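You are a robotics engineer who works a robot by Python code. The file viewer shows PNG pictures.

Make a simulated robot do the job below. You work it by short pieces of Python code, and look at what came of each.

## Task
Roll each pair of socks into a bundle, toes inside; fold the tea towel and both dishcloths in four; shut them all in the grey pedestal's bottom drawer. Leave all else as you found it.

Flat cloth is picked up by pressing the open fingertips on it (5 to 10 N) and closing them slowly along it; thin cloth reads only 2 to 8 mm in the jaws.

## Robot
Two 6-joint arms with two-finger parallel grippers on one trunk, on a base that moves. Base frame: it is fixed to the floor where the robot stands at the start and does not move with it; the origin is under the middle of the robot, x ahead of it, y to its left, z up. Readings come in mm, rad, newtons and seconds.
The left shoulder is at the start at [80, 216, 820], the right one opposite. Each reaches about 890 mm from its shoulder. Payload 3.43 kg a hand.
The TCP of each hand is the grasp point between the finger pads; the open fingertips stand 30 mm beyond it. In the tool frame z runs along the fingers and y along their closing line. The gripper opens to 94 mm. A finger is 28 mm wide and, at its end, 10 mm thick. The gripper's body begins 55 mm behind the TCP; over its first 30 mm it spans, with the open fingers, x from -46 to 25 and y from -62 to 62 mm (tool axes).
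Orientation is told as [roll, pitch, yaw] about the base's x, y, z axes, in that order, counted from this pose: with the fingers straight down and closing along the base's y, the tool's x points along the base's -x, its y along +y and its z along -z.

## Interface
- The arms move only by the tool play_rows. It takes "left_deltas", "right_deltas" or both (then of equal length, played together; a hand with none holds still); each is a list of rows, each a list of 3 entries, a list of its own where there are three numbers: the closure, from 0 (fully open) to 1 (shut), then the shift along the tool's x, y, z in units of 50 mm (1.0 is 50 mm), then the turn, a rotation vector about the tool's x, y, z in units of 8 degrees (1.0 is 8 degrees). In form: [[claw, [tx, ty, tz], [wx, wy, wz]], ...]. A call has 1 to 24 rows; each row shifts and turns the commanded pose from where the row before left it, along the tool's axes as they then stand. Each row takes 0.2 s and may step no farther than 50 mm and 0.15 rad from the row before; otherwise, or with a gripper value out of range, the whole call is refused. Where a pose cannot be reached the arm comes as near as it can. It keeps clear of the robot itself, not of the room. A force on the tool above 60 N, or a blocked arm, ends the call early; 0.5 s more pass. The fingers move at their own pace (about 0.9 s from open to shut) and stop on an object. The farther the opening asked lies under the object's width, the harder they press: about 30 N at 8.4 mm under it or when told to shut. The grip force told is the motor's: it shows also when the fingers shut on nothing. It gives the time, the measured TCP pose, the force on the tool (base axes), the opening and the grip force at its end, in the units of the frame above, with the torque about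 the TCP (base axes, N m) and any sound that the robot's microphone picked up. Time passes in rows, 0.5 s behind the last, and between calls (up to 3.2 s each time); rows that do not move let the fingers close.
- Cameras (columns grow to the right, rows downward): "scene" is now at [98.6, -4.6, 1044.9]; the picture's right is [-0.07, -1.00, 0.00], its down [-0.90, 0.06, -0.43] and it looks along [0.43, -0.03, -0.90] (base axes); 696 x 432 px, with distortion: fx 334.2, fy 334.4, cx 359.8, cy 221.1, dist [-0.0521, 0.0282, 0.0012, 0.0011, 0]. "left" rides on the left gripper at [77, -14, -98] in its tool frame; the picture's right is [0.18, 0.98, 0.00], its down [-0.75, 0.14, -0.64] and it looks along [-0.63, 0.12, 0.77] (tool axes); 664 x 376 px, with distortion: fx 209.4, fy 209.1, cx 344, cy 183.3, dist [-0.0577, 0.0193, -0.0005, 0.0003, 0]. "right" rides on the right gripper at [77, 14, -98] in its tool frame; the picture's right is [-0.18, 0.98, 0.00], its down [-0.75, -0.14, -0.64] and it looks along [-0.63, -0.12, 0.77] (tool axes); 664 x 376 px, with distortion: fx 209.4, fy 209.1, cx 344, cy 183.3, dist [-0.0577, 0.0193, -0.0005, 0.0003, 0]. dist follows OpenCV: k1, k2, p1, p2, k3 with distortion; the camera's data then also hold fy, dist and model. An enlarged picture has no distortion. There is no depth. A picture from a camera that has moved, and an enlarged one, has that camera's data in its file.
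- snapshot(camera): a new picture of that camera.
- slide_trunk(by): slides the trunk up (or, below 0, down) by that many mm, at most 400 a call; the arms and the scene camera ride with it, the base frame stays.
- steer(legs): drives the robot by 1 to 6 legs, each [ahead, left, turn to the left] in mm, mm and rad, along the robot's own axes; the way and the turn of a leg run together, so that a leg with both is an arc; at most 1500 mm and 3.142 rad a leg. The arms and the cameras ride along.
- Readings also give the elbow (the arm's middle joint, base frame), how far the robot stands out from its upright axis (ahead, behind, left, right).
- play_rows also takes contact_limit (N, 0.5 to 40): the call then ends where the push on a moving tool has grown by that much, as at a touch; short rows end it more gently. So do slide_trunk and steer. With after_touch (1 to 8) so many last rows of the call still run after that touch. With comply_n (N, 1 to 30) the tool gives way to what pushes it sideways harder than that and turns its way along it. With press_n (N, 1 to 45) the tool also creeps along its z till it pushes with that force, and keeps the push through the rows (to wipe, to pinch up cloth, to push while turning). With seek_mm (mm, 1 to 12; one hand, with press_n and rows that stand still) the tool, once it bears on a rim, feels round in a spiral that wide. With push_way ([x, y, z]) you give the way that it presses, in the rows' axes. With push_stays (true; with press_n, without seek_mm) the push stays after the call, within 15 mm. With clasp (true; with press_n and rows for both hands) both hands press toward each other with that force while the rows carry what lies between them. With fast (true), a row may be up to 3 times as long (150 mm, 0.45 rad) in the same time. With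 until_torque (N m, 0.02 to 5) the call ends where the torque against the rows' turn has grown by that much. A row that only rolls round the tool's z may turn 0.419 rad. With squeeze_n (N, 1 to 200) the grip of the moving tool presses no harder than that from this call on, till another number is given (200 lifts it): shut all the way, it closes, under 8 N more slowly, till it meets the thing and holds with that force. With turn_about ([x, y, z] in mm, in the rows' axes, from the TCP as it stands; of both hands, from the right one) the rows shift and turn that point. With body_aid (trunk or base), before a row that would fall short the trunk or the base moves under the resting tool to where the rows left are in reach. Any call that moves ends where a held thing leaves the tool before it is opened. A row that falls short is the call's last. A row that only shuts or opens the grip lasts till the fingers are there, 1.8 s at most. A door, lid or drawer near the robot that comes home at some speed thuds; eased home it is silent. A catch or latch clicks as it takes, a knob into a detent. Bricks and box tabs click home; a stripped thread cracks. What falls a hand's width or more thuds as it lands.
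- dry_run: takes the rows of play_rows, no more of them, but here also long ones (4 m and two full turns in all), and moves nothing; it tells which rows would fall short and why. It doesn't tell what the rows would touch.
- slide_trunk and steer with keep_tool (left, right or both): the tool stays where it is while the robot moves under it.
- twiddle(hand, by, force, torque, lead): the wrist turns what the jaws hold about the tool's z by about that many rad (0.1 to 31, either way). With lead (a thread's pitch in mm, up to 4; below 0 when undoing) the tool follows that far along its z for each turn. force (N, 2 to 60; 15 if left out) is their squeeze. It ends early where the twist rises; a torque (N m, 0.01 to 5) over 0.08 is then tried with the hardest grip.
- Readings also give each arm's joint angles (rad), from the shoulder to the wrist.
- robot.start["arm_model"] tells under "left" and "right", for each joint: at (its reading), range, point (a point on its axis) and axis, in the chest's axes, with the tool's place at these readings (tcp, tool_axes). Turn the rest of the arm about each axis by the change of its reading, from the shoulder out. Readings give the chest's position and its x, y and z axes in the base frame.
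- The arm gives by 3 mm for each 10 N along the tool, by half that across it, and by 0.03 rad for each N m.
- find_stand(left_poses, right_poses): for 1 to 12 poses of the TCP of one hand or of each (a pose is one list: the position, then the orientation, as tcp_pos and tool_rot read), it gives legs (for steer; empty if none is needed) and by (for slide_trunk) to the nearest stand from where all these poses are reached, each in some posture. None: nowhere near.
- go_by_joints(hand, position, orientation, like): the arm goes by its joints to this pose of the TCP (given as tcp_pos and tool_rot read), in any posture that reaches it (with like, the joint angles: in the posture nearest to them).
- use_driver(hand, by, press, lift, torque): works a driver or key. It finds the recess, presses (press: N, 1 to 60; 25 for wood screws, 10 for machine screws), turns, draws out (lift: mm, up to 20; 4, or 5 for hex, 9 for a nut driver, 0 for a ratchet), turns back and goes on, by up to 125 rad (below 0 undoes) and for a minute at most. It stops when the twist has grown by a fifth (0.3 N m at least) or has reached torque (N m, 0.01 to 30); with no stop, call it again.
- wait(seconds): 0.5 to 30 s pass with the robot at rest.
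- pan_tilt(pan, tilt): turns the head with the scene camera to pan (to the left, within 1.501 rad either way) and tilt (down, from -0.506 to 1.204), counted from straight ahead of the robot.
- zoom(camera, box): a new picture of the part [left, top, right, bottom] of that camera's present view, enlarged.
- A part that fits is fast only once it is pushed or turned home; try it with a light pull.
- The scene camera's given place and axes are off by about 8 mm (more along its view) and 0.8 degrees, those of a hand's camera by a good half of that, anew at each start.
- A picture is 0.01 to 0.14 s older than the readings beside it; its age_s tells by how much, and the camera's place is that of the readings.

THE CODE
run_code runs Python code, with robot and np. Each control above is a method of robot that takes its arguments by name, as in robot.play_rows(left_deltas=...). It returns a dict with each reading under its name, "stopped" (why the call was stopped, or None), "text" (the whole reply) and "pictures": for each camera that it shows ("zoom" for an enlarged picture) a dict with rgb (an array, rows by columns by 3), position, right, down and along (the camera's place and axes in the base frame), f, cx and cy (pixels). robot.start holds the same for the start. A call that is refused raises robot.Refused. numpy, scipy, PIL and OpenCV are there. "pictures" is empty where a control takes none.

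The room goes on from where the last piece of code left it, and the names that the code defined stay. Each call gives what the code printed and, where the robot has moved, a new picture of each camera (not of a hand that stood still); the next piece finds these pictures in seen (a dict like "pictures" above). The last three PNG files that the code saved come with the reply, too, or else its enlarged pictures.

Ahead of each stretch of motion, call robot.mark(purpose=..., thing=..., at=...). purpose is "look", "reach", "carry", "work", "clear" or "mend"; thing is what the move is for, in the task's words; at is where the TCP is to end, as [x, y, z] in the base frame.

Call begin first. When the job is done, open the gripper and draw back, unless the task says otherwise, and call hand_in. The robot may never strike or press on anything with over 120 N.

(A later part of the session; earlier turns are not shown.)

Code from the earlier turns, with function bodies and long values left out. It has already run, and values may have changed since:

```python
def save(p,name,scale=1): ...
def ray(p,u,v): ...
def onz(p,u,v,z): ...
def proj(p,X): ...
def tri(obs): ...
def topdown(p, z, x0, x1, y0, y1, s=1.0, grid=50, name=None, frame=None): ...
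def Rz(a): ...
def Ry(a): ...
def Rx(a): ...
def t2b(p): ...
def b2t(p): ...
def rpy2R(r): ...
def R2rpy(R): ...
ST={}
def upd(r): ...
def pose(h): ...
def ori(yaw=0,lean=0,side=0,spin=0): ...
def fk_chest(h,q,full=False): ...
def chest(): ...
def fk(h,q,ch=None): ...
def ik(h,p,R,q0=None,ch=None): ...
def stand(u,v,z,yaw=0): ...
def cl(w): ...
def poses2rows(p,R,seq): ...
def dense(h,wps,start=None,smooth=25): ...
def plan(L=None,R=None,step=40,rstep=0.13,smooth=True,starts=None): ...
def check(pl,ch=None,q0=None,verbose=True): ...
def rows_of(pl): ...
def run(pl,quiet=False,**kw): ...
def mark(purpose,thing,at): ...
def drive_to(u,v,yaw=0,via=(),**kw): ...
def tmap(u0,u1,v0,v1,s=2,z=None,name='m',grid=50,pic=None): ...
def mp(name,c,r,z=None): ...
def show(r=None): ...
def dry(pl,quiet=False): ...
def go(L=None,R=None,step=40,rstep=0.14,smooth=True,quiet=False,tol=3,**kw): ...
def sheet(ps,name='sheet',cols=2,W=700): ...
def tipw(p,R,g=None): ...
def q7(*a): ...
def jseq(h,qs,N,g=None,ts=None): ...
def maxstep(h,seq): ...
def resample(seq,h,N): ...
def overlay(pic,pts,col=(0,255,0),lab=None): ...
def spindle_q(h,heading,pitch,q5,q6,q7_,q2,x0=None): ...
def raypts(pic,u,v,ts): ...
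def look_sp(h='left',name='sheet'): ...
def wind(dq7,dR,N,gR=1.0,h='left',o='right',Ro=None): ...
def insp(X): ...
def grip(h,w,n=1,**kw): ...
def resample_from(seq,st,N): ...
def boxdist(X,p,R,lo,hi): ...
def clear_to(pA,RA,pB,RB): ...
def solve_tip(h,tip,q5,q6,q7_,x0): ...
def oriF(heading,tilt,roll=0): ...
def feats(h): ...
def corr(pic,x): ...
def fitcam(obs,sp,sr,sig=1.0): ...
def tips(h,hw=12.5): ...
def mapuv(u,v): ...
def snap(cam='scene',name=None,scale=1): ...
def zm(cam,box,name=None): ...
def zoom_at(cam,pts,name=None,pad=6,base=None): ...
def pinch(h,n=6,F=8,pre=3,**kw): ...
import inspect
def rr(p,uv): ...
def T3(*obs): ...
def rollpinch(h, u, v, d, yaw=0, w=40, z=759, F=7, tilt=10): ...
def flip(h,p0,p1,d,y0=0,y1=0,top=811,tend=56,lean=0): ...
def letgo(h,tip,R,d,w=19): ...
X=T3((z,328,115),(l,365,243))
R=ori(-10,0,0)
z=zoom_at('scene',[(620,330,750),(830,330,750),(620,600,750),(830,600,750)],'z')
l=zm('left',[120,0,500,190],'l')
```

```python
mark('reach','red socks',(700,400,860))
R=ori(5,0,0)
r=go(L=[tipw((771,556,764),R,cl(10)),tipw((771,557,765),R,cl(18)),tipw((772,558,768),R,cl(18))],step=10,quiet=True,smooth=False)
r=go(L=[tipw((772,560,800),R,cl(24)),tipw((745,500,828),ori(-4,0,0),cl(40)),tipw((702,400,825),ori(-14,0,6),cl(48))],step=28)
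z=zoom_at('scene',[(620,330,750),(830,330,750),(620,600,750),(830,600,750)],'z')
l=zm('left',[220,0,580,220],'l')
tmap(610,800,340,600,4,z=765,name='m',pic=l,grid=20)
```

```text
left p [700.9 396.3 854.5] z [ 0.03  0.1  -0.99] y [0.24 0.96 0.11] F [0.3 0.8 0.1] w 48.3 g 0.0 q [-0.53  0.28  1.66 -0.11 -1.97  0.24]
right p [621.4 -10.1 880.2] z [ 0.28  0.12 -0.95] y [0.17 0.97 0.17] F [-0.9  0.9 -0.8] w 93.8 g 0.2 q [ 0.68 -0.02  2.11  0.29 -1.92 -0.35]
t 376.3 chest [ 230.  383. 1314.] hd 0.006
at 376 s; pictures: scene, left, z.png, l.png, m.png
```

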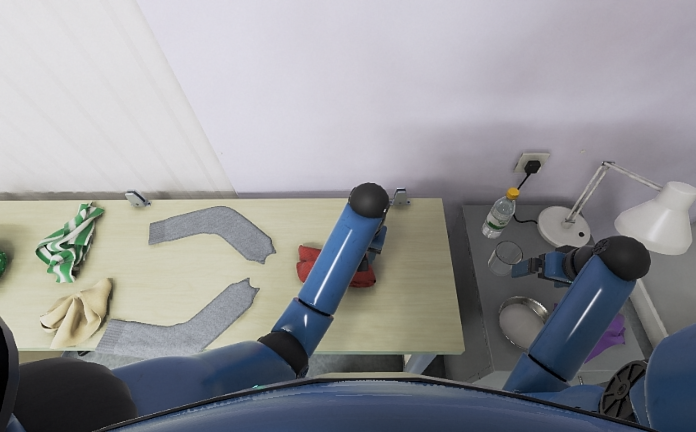

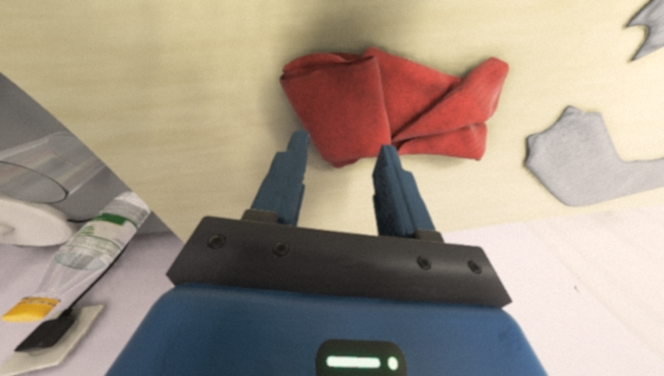

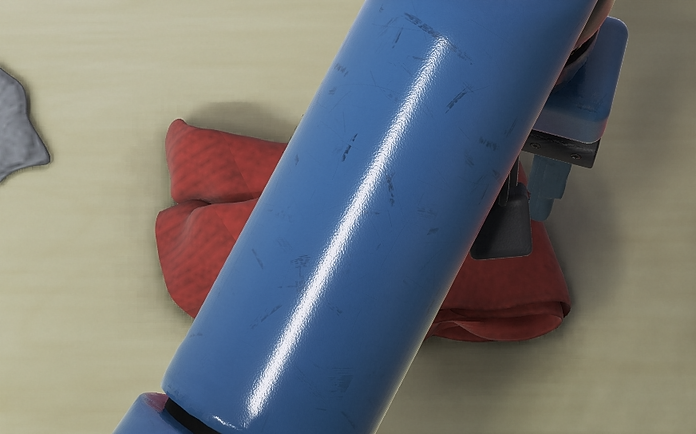

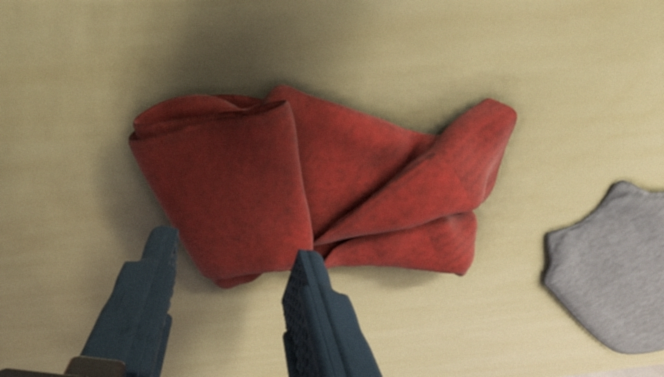

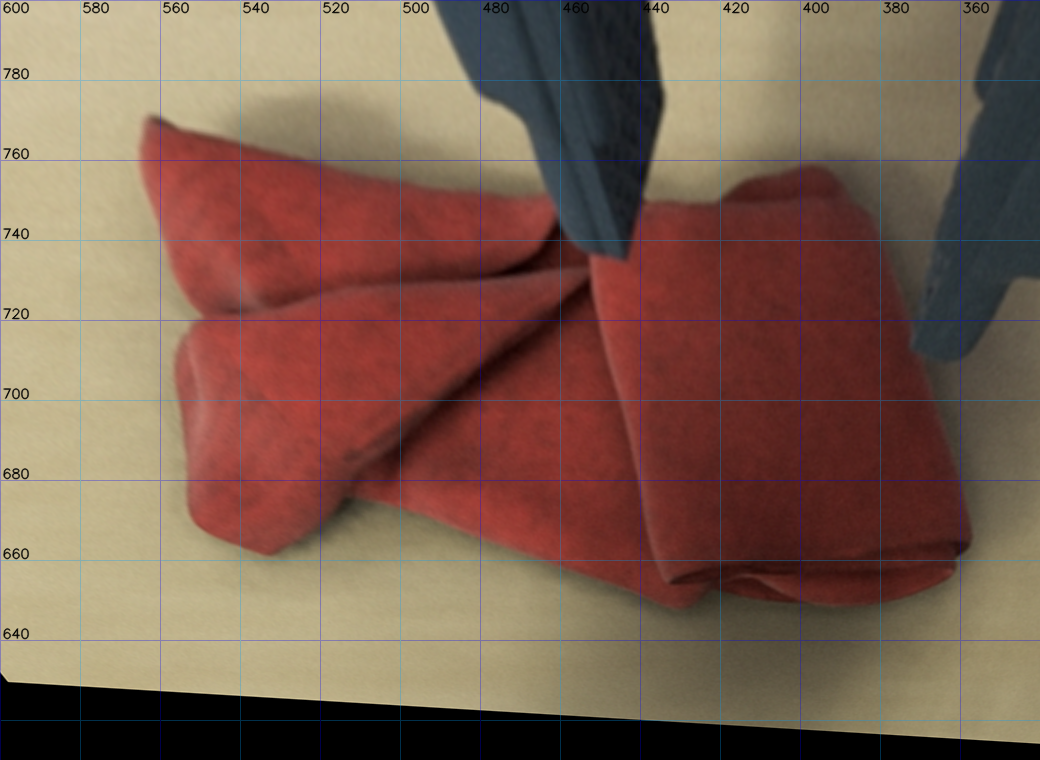

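```python
mark('reach','red socks',(703,377,789))
R=ori(13,0,13)
r=go(L=[tipw((702,384,800),R,cl(48)),tipw((701,384,762),R,cl(48))],step=18,quiet=True)
print(pose('left')[0],b2t(ST['left_ft_force']))
ok=pinch('left',n=5,F=6,pre=3)
l=zm('left',[220,0,520,200],'l')
```

```text
[703.057 377.023 791.6  ] [-0.778  1.869  2.8  ]
pinch left [702.4 378.2 789.9] w 8.5 g 29.5 F [0.7 4.2 8.2]
at 381 s; pictures: scene, left, l.png
```

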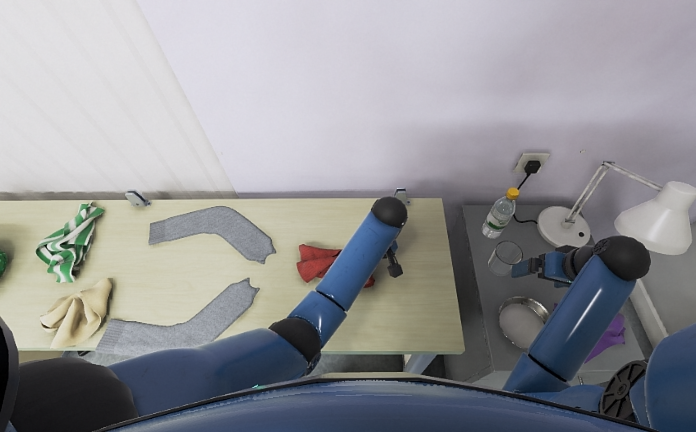

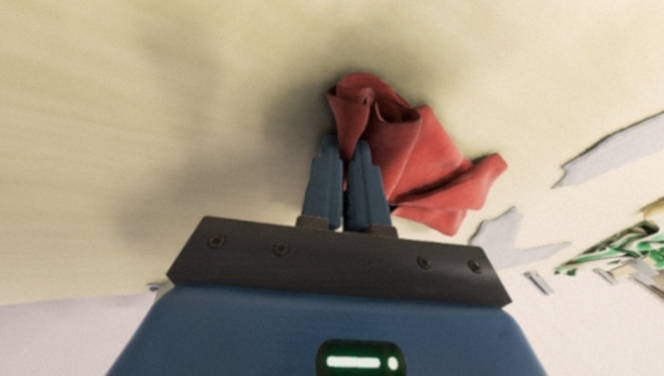

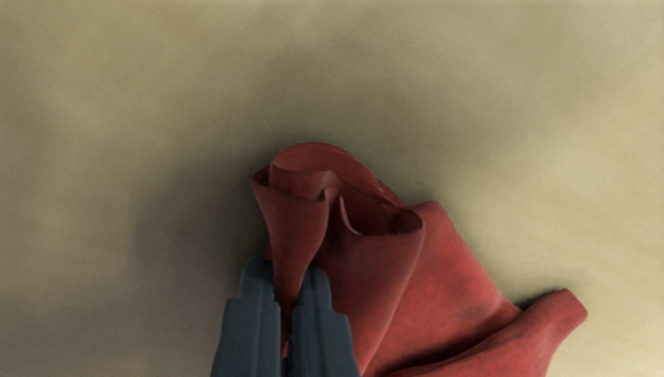

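```python
mark('work','red socks',(708,516,803))
r=flip('left',(701,385,760),(707,491,786),+1,13,3,top=815)
z=zoom_at('scene',[(630,390,750),(790,390,750),(630,580,750),(790,580,750)],'z')
tmap(620,800,390,580,5,z=775,name='m',pic=z,grid=20)
l=zm('left',[240,0,480,190],'l')
```

```text
left p [705.8 516.5 800.4] z [ 0.05 -0.83 -0.56] y [-0.04  0.56 -0.83] F [-1.9  1.4  0.5] w 7.9 g 28.4 q [ 0.22  0.12  1.43  0.97 -1.7  -0.11]
right p [621.7 -10.  880.3] z [ 0.28  0.12 -0.95] y [0.17 0.97 0.17] F [ 2.5  0.1 -0.3] w 93.8 g 0.1 q [ 0.68 -0.02  2.11  0.29 -1.92 -0.35]
t 384.0 chest [ 231.  383. 1314.] hd 0.006
at 384 s; pictures: scene, left, z.png, m.png, l.png
```

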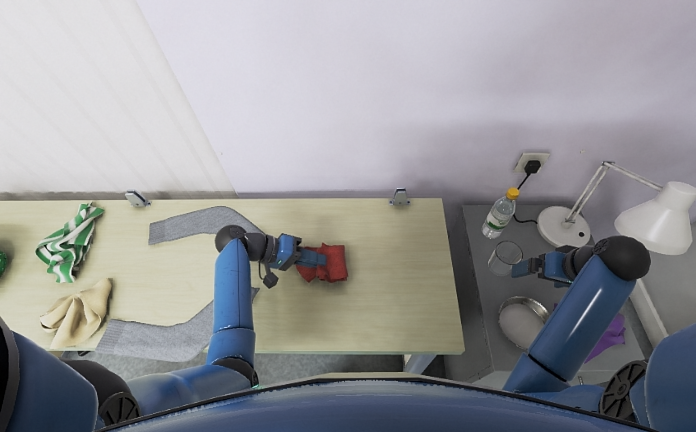

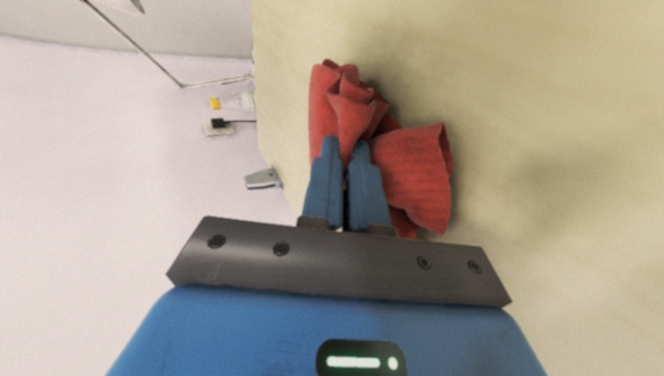

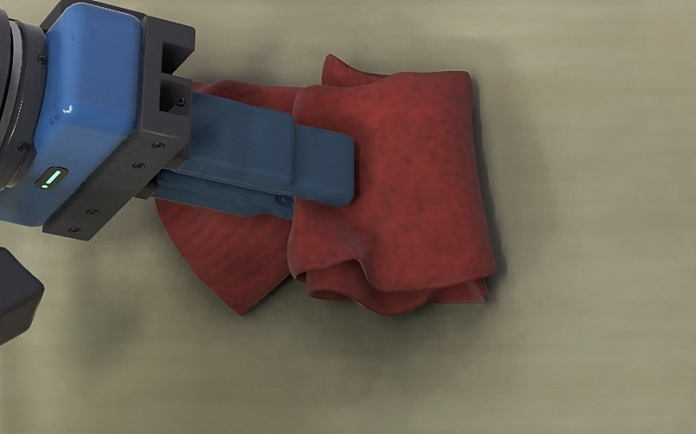

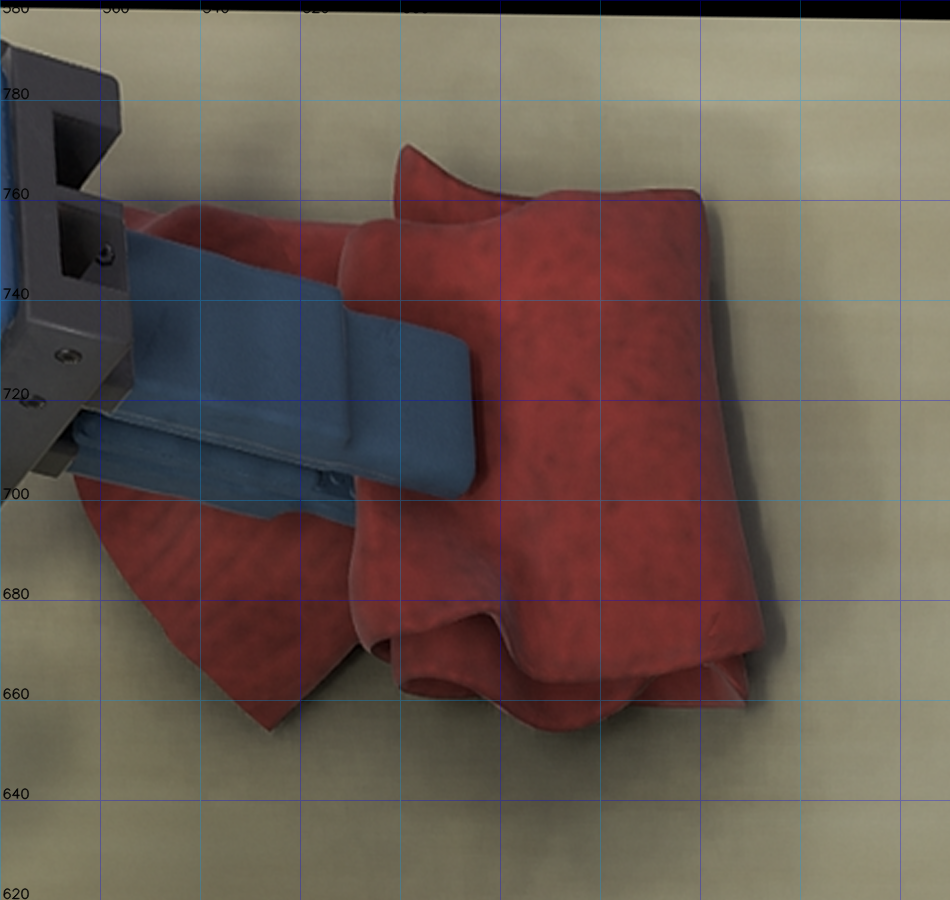

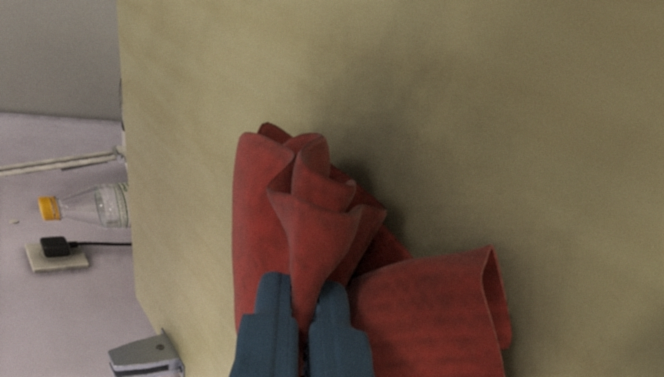

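```python
mark('reach','red socks',(708,460,860))
R=ori(3,0,-56)
letgo('left',(707,491,786),R,+1,w=21)
r=go(L=[tipw((706,517,800),ori(3,0,-51),cl(21)),tipw((707,505,834),ori(3,0,-24),cl(40)),tipw((710,465,828),ori(4,2,0),cl(56))],step=22)
z=zoom_at('scene',[(630,390,750),(790,390,750),(630,590,750),(790,590,750)],'z')
l=zm('left',[220,0,560,220],'l')
tmap(620,800,400,600,4,z=770,name='m',pic=l,grid=20)
```

```text
left p [709.4 465.7 858.6] z [ 0.03 -0.   -1.  ] y [-0.07  1.   -0.  ] F [1.2 0.8 0.2] w 55.9 g 0.0 q [-0.33  0.21  1.79 -0.01 -1.97  0.39]
right p [621.6 -10.1 880.2] z [ 0.28  0.12 -0.95] y [0.17 0.97 0.17] F [ 1.  -0.1  0.3] w 93.8 g 0.0 q [ 0.68 -0.02  2.11  0.29 -1.92 -0.35]
t 387.5 chest [ 231.  383. 1314.] hd 0.006
at 387 s; pictures: scene, left, z.png, l.png, m.png
```

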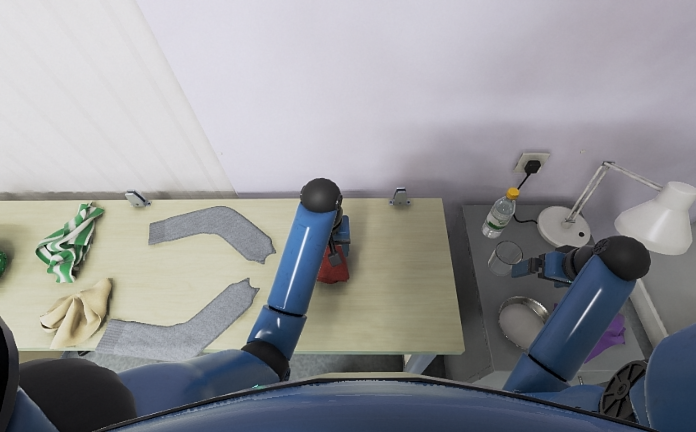

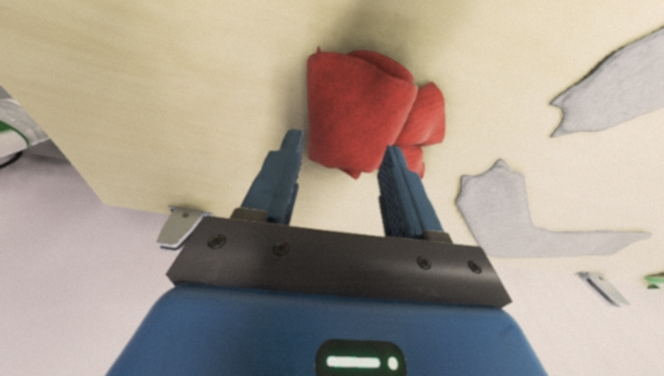

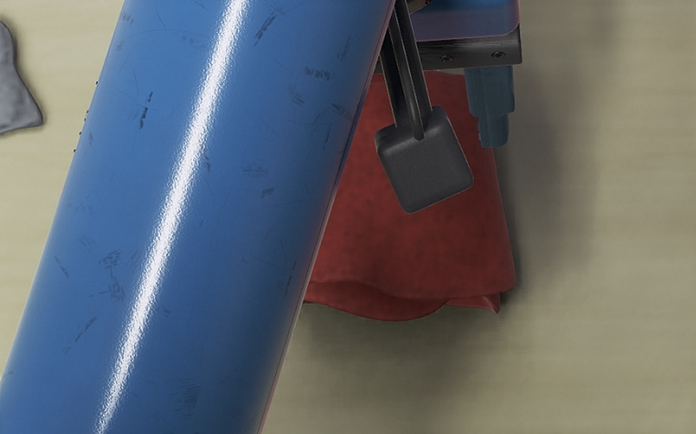

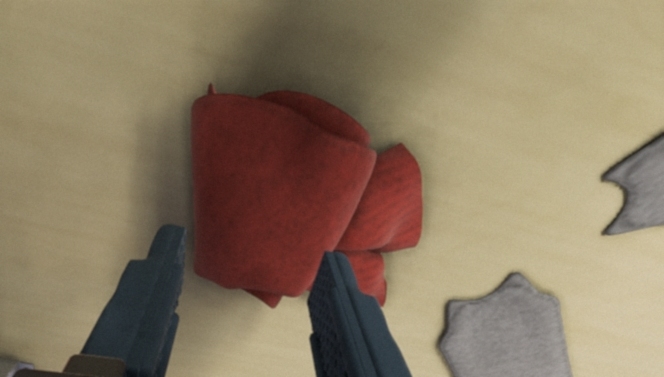

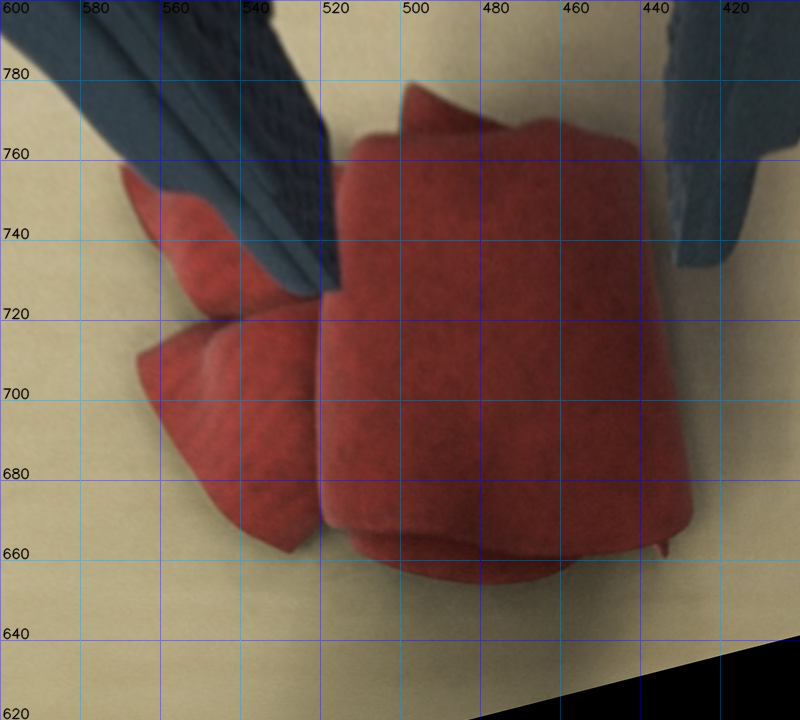

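```python
mark('work','red socks',(712,472,791))
R=ori(3,0,4)
r=go(L=[tipw((712,472,806),R,cl(92)),tipw((712,472,800),R,cl(92)),tipw((712,472,761),R,cl(92))],step=14,quiet=True,smooth=False)
print(pose('left')[0],b2t(ST['left_ft_force']))
l0=zm('left',[160,0,560,220])
r=go(L=[tipw((712,473,761),R,cl(80)),tipw((712,474,761),R,cl(68)),tipw((712,475,761),R,cl(56)),tipw((712,476,761),R,cl(46))],step=14,smooth=False)
z=zoom_at('scene',[(630,390,750),(790,390,750),(630,590,750),(790,590,750)],'z')
l=zm('left',[160,0,560,220])
sheet([l0,l],'l',cols=2)
```

```text
[712.256 469.47  790.5  ] [0.975 2.567 0.9  ]
left p [711.7 473.9 790.8] z [-0.    0.07 -1.  ] y [-0.05  1.    0.07] F [-0.4  1.3 -0.3] w 44.9 g 0.8 q [-0.34  0.2   1.58 -0.07 -1.8   0.37]
right p [621.5 -10.2 880.1] z [ 0.28  0.12 -0.95] y [0.17 0.97 0.17] F [ 0.8 -0.   0.6] w 93.8 g 0.0 q [ 0.68 -0.02  2.11  0.29 -1.92 -0.35]
t 390.2 chest [ 230.  383. 1314.] hd 0.006
cell 664 377 [(664, 377), (664, 377)]
at 390 s; pictures: scene, left, z.png, l.png
```

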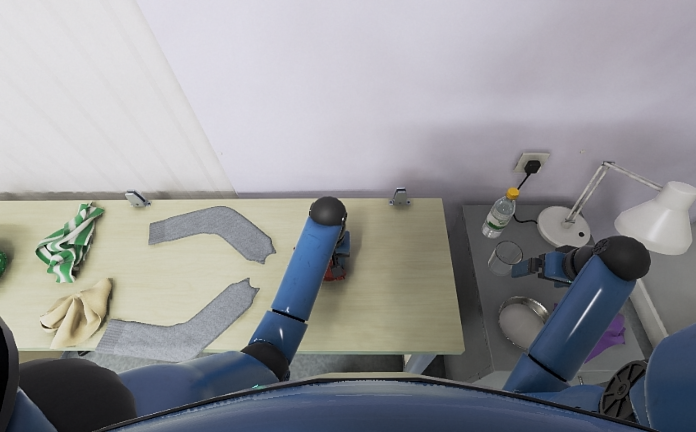

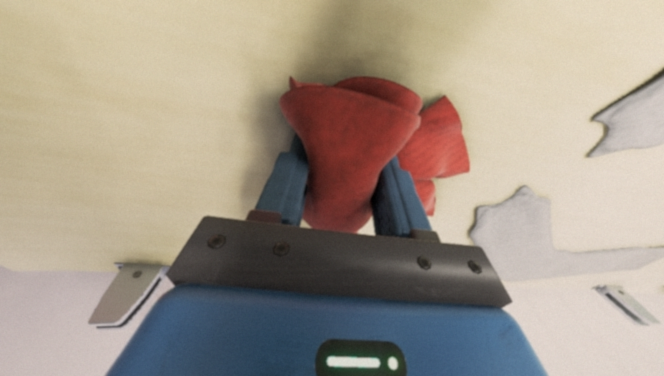

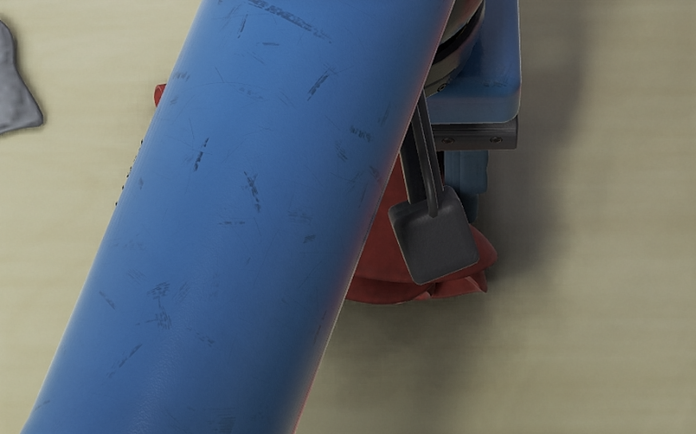

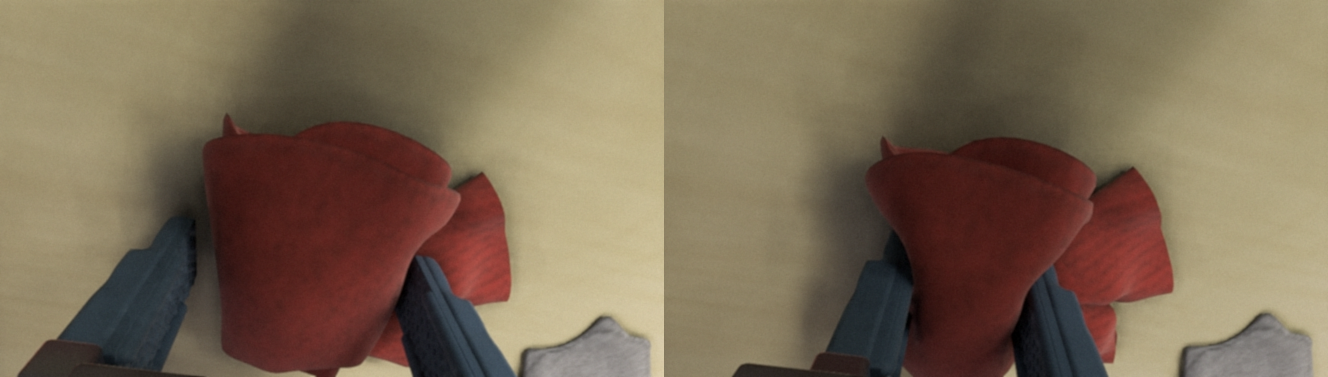

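```python
mark('work','red socks',(712,530,806))
W=[]
for t,fw in [(10,2),(24,6),(38,11),(50,16),(60,20)]:
    R=ori(3,0,-t); piv=np.array([710.3,508.5+fw,764.0+min(t,30)*0.08])
    W.append(tipw(piv-32.5*R[:,1],R,cl(44)))
r=go(L=W,step=16,rstep=0.13)
z=zoom_at('scene',[(630,410,750),(790,410,750),(630,600,750),(790,600,750)],'z')
l=zm('left',[200,0,520,220],'l')
```

```text
left p [709.4 538.6 809.8] z [ 0.05 -0.87 -0.5 ] y [-0.03  0.49 -0.87] F [-1.1  1.9  1.8] w 43.8 g 0.1 q [ 0.29  0.15  1.38  1.03 -1.76 -0.15]
right p [621.7 -10.  880.2] z [ 0.28  0.12 -0.95] y [0.17 0.97 0.17] F [ 0.9 -0.4  0.9] w 93.8 g 0.1 q [ 0.68 -0.02  2.11  0.29 -1.92 -0.35]
t 392.7 chest [ 231.  383. 1314.] hd 0.006
at 393 s; pictures: scene, left, z.png, l.png
```

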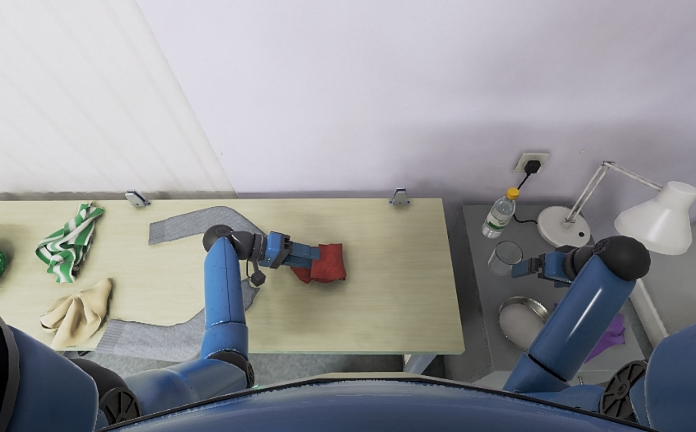

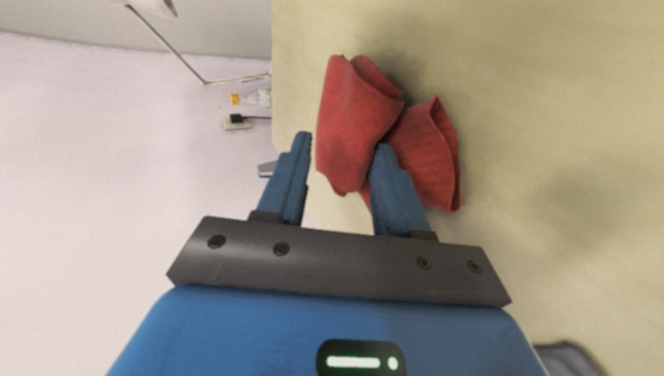

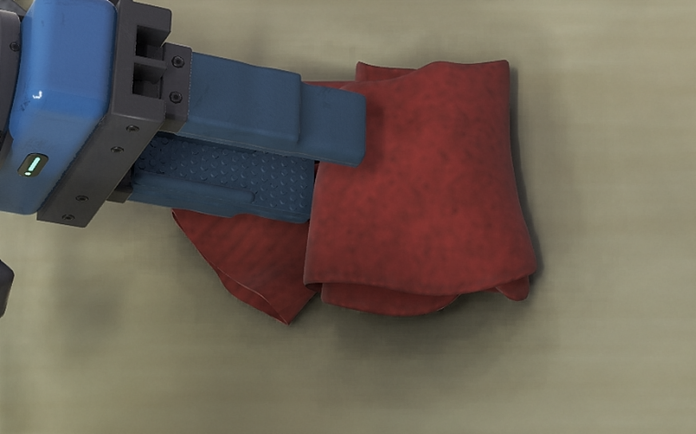

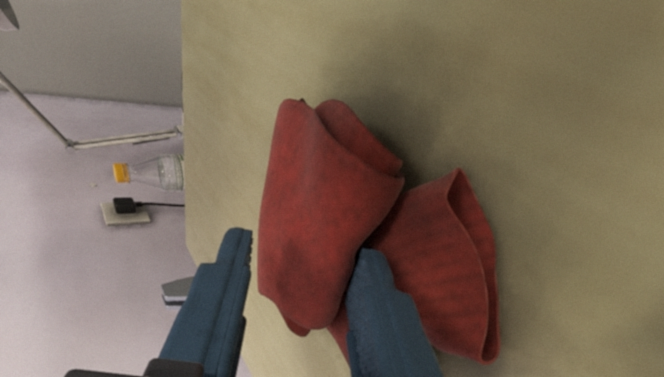

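```python
mark('reach','red socks',(712,448,793))
r=go(L=[tipw((710,540,812),ori(3,0,-52),cl(44)),tipw((711,515,842),ori(3,1,-22),cl(50)),tipw((712,462,826),ori(5,2,4),cl(54))],step=24,quiet=True)
l=zm('left',[220,0,560,220],'l')
tmap(620,800,400,600,4,z=770,name='m',pic=l,grid=20)
```

```text
at 395 s; pictures: scene, left, l.png, m.png
```

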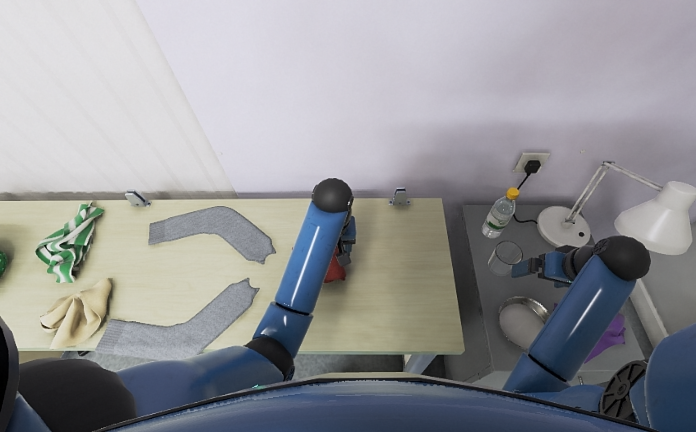

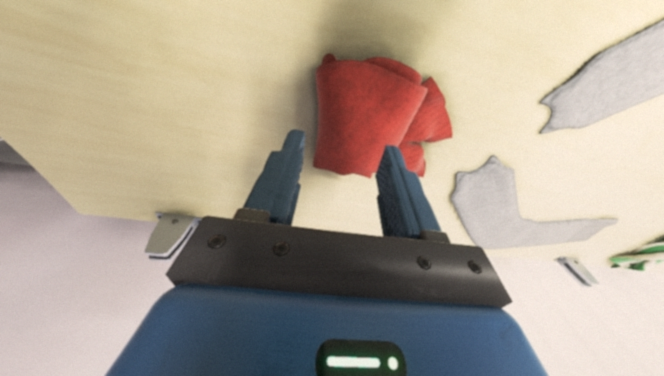

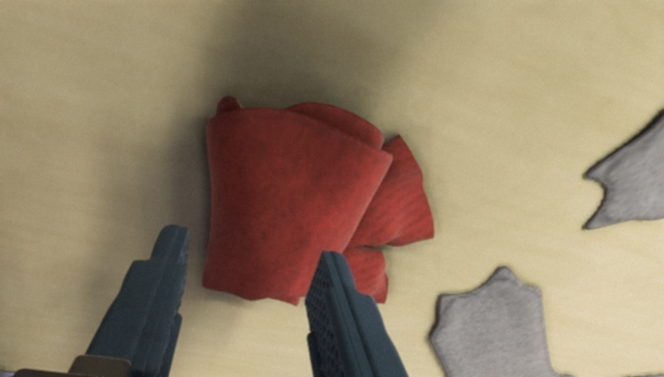

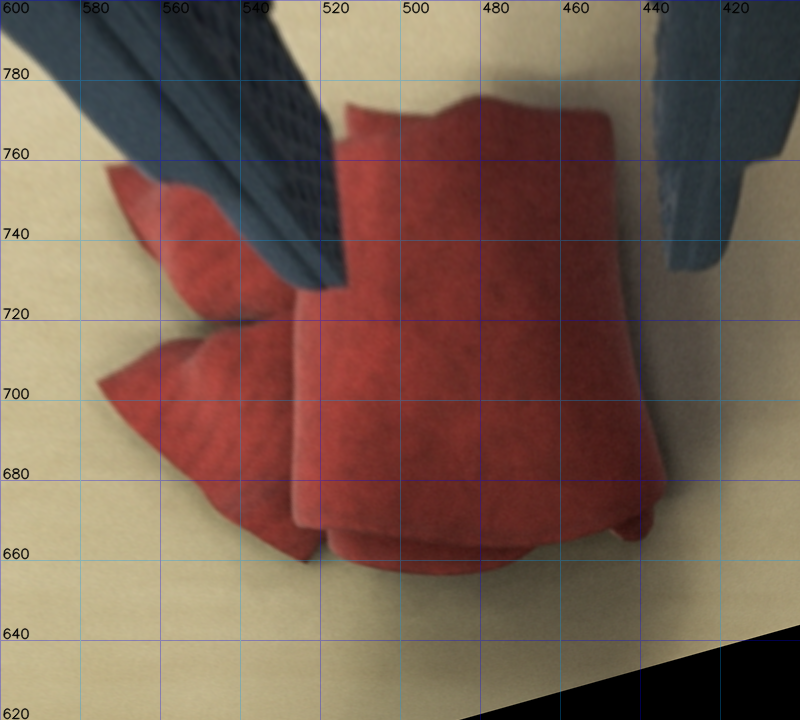

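```python
R=ori(6,0,15)
r=go(L=[tipw((713,458,802),R,cl(52)),tipw((713,458,764),R,cl(52))],step=18,quiet=True)
print(pose('left')[0],b2t(ST['left_ft_force']))
mark('work','red socks',(713,451,792))
ok=pinch('left',n=5,F=6,pre=3)
l=zm('left',[220,0,520,200],'l')
```

```text
[713.613 451.232 793.6  ] [1.655 1.833 4.3  ]
pinch left [712.8 451.9 794.7] w 11.5 g 29.0 F [-1.1  4.5  8.9]
at 400 s; pictures: scene, left, l.png
```

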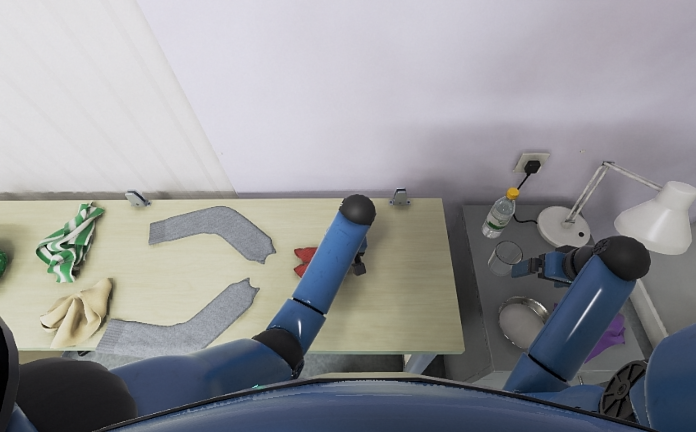

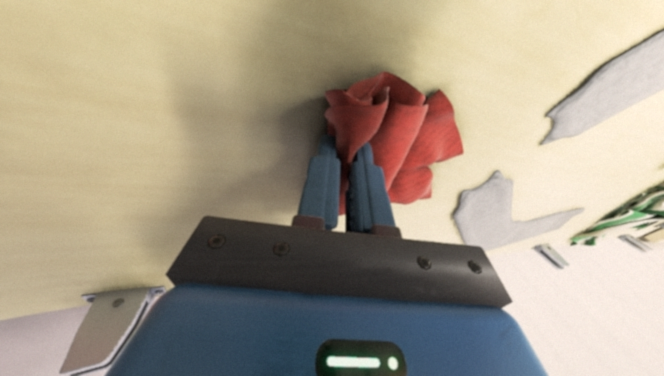

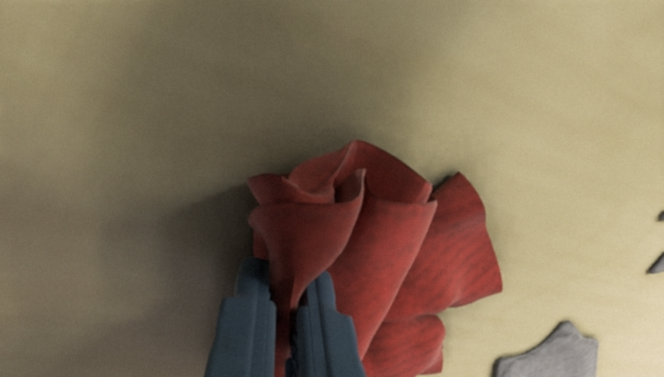

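```python
mark('carry','red socks',(605,280,803))
W=[tipw((709,448,790),ori(6,2,8)),tipw((690,405,802),ori(4,4,0)),tipw((640,290,803),ori(2,6,-6)),tipw((608,212,803),ori(0,6,-10)),
   tipw((604,208,806),ori(0,5,-16))]
r=go(L=W,step=26,quiet=True)
l0=zm('left',[220,0,520,200])
W=[tipw((604,222,805),ori(0,3,-30)),tipw((604,242,796),ori(0,1,-46)),tipw((604,256,783),ori(0,0,-57))]
r=go(L=W,step=16)
z=zoom_at('scene',[(530,160,750),(690,160,750),(530,330,750),(690,330,750)],'z')
l=zm('left',[220,0,520,200])
sheet([l0,l],'l')
```

```text
left p [604.4 280.9 799.5] z [-0.   -0.84 -0.55] y [-0.    0.55 -0.84] F [-3.1  2.1  0.7] w 9.8 g 24.1 q [-0.46 -0.07  1.64  0.94 -1.19  0.26]
right p [621.5 -10.3 880.1] z [ 0.28  0.12 -0.95] y [0.17 0.97 0.17] F [ 0.1  0.5 -1.8] w 93.8 g 0.1 q [ 0.68 -0.02  2.11  0.29 -1.92 -0.35]
t 404.4 chest [ 231.  383. 1314.] hd 0.006
cell 664 377 [(664, 377), (664, 377)]
at 404 s; pictures: scene, left, z.png, l.png
```

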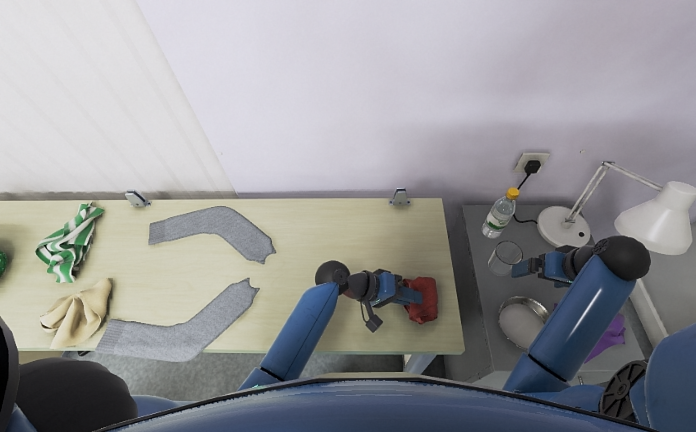

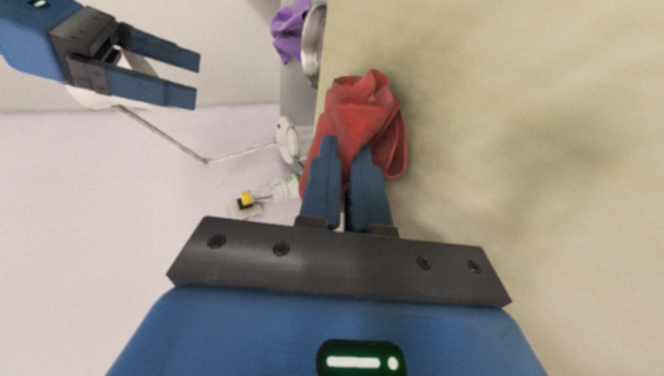

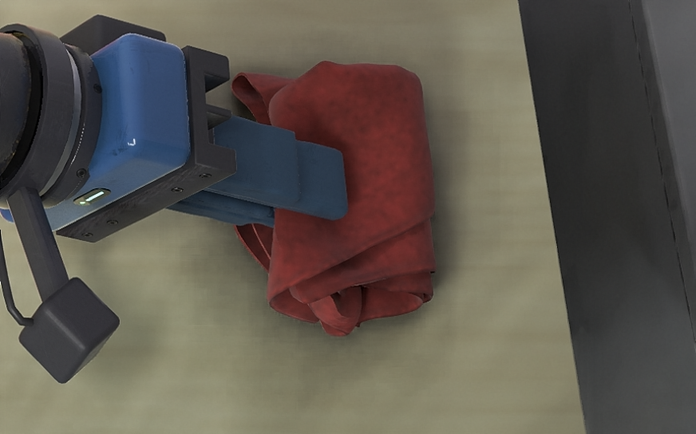

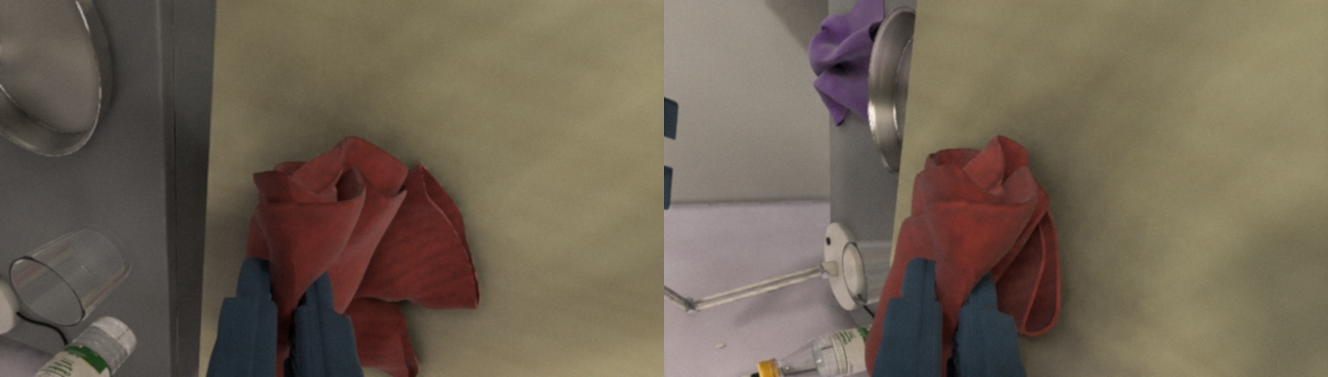

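```python
R=ori(0,0,-58)
r=go(L=[tipw((604,271,781),R)],step=8,quiet=True)
mark('clear','red socks',(610,340,860))
letgo('left',(604,271,781),R,+1,w=24)
r=go(L=[tipw((604,298,794),ori(0,0,-54),cl(24)),tipw((606,325,830),ori(0,3,-45),cl(30))],step=20)
z=zoom_at('scene',[(530,160,750),(690,160,750),(530,330,750),(690,330,750)],'z')
tmap(520,700,170,350,5,z=775,name='m',pic=z,grid=20)
l=zm('left',[240,0,520,200],'l')
```

```text
left p [604.7 346.3 851.6] z [ 0.05 -0.7  -0.71] y [-0.01  0.71 -0.7 ] F [-0.9  1.7  1.3] w 29.8 g 0.0 q [-0.37 -0.13  1.97  0.7  -1.47  0.45]
right p [621.4 -10.1 880.2] z [ 0.28  0.12 -0.95] y [0.17 0.97 0.17] F [ 0.   0.6 -1.7] w 93.8 g 0.1 q [ 0.68 -0.02  2.11  0.29 -1.92 -0.35]
t 407.4 chest [ 231.  383. 1314.] hd 0.006
at 408 s; pictures: scene, left, z.png, m.png, l.png
```

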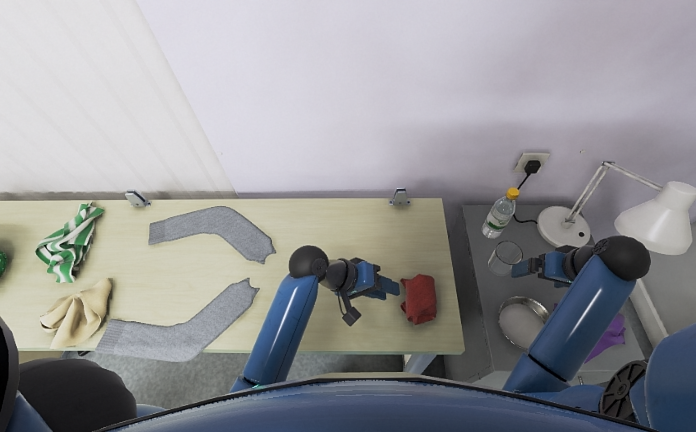

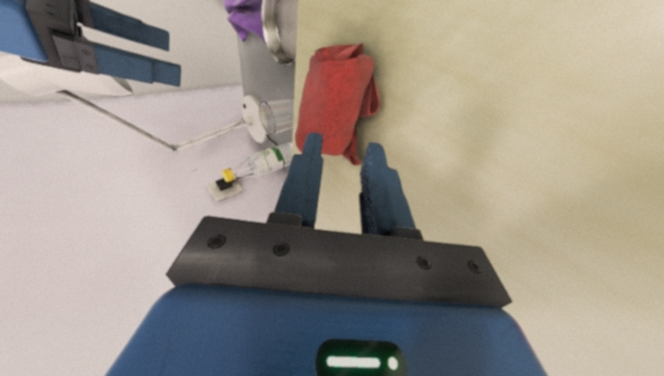

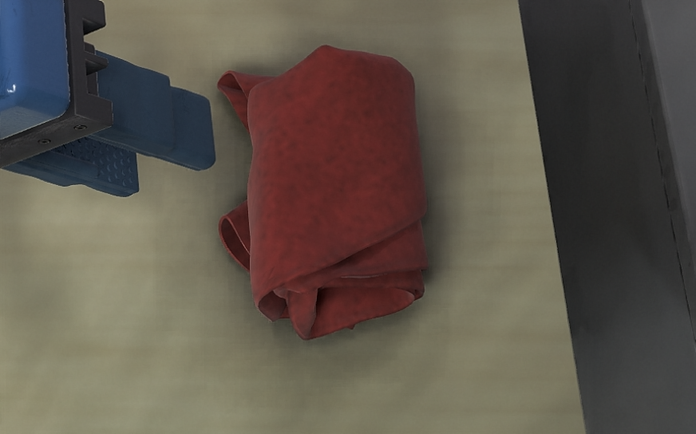

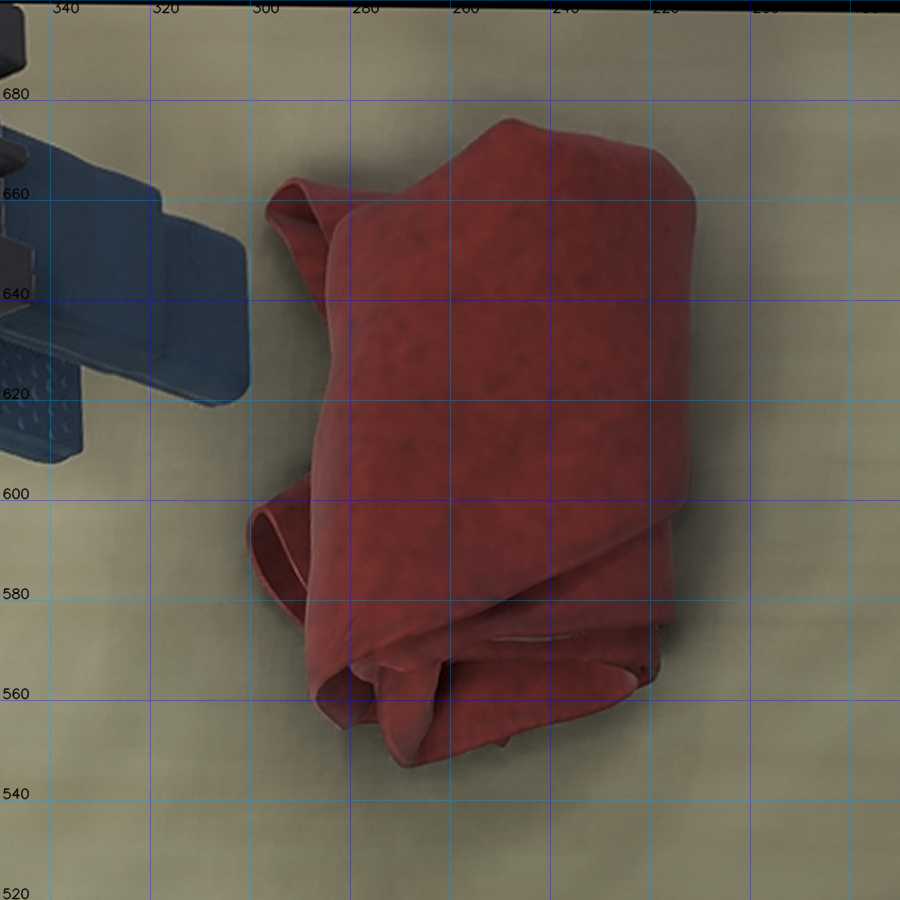

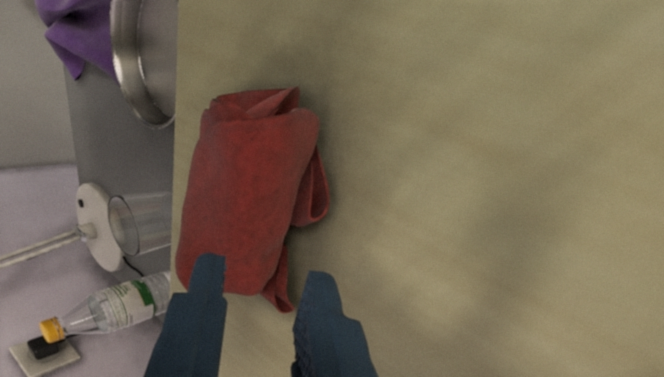

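```python
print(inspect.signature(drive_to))
mark('reach','grey socks',(605,520,852))
r=drive_to(235,555,0)
print(pose('left')[0],pose('right')[0],b2t(np.array(ST['chest position'])))
p=snap('scene','s',2)
```

```text
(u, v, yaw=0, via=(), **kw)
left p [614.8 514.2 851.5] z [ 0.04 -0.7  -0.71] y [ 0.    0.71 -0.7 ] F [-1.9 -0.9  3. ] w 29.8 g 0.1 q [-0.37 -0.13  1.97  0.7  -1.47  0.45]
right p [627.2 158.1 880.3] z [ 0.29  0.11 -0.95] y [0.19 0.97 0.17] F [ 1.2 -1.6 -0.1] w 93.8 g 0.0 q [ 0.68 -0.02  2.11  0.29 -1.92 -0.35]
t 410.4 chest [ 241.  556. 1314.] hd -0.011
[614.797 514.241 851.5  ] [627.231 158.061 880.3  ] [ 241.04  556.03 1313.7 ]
at 410 s; pictures: scene, right, left, s.png
```

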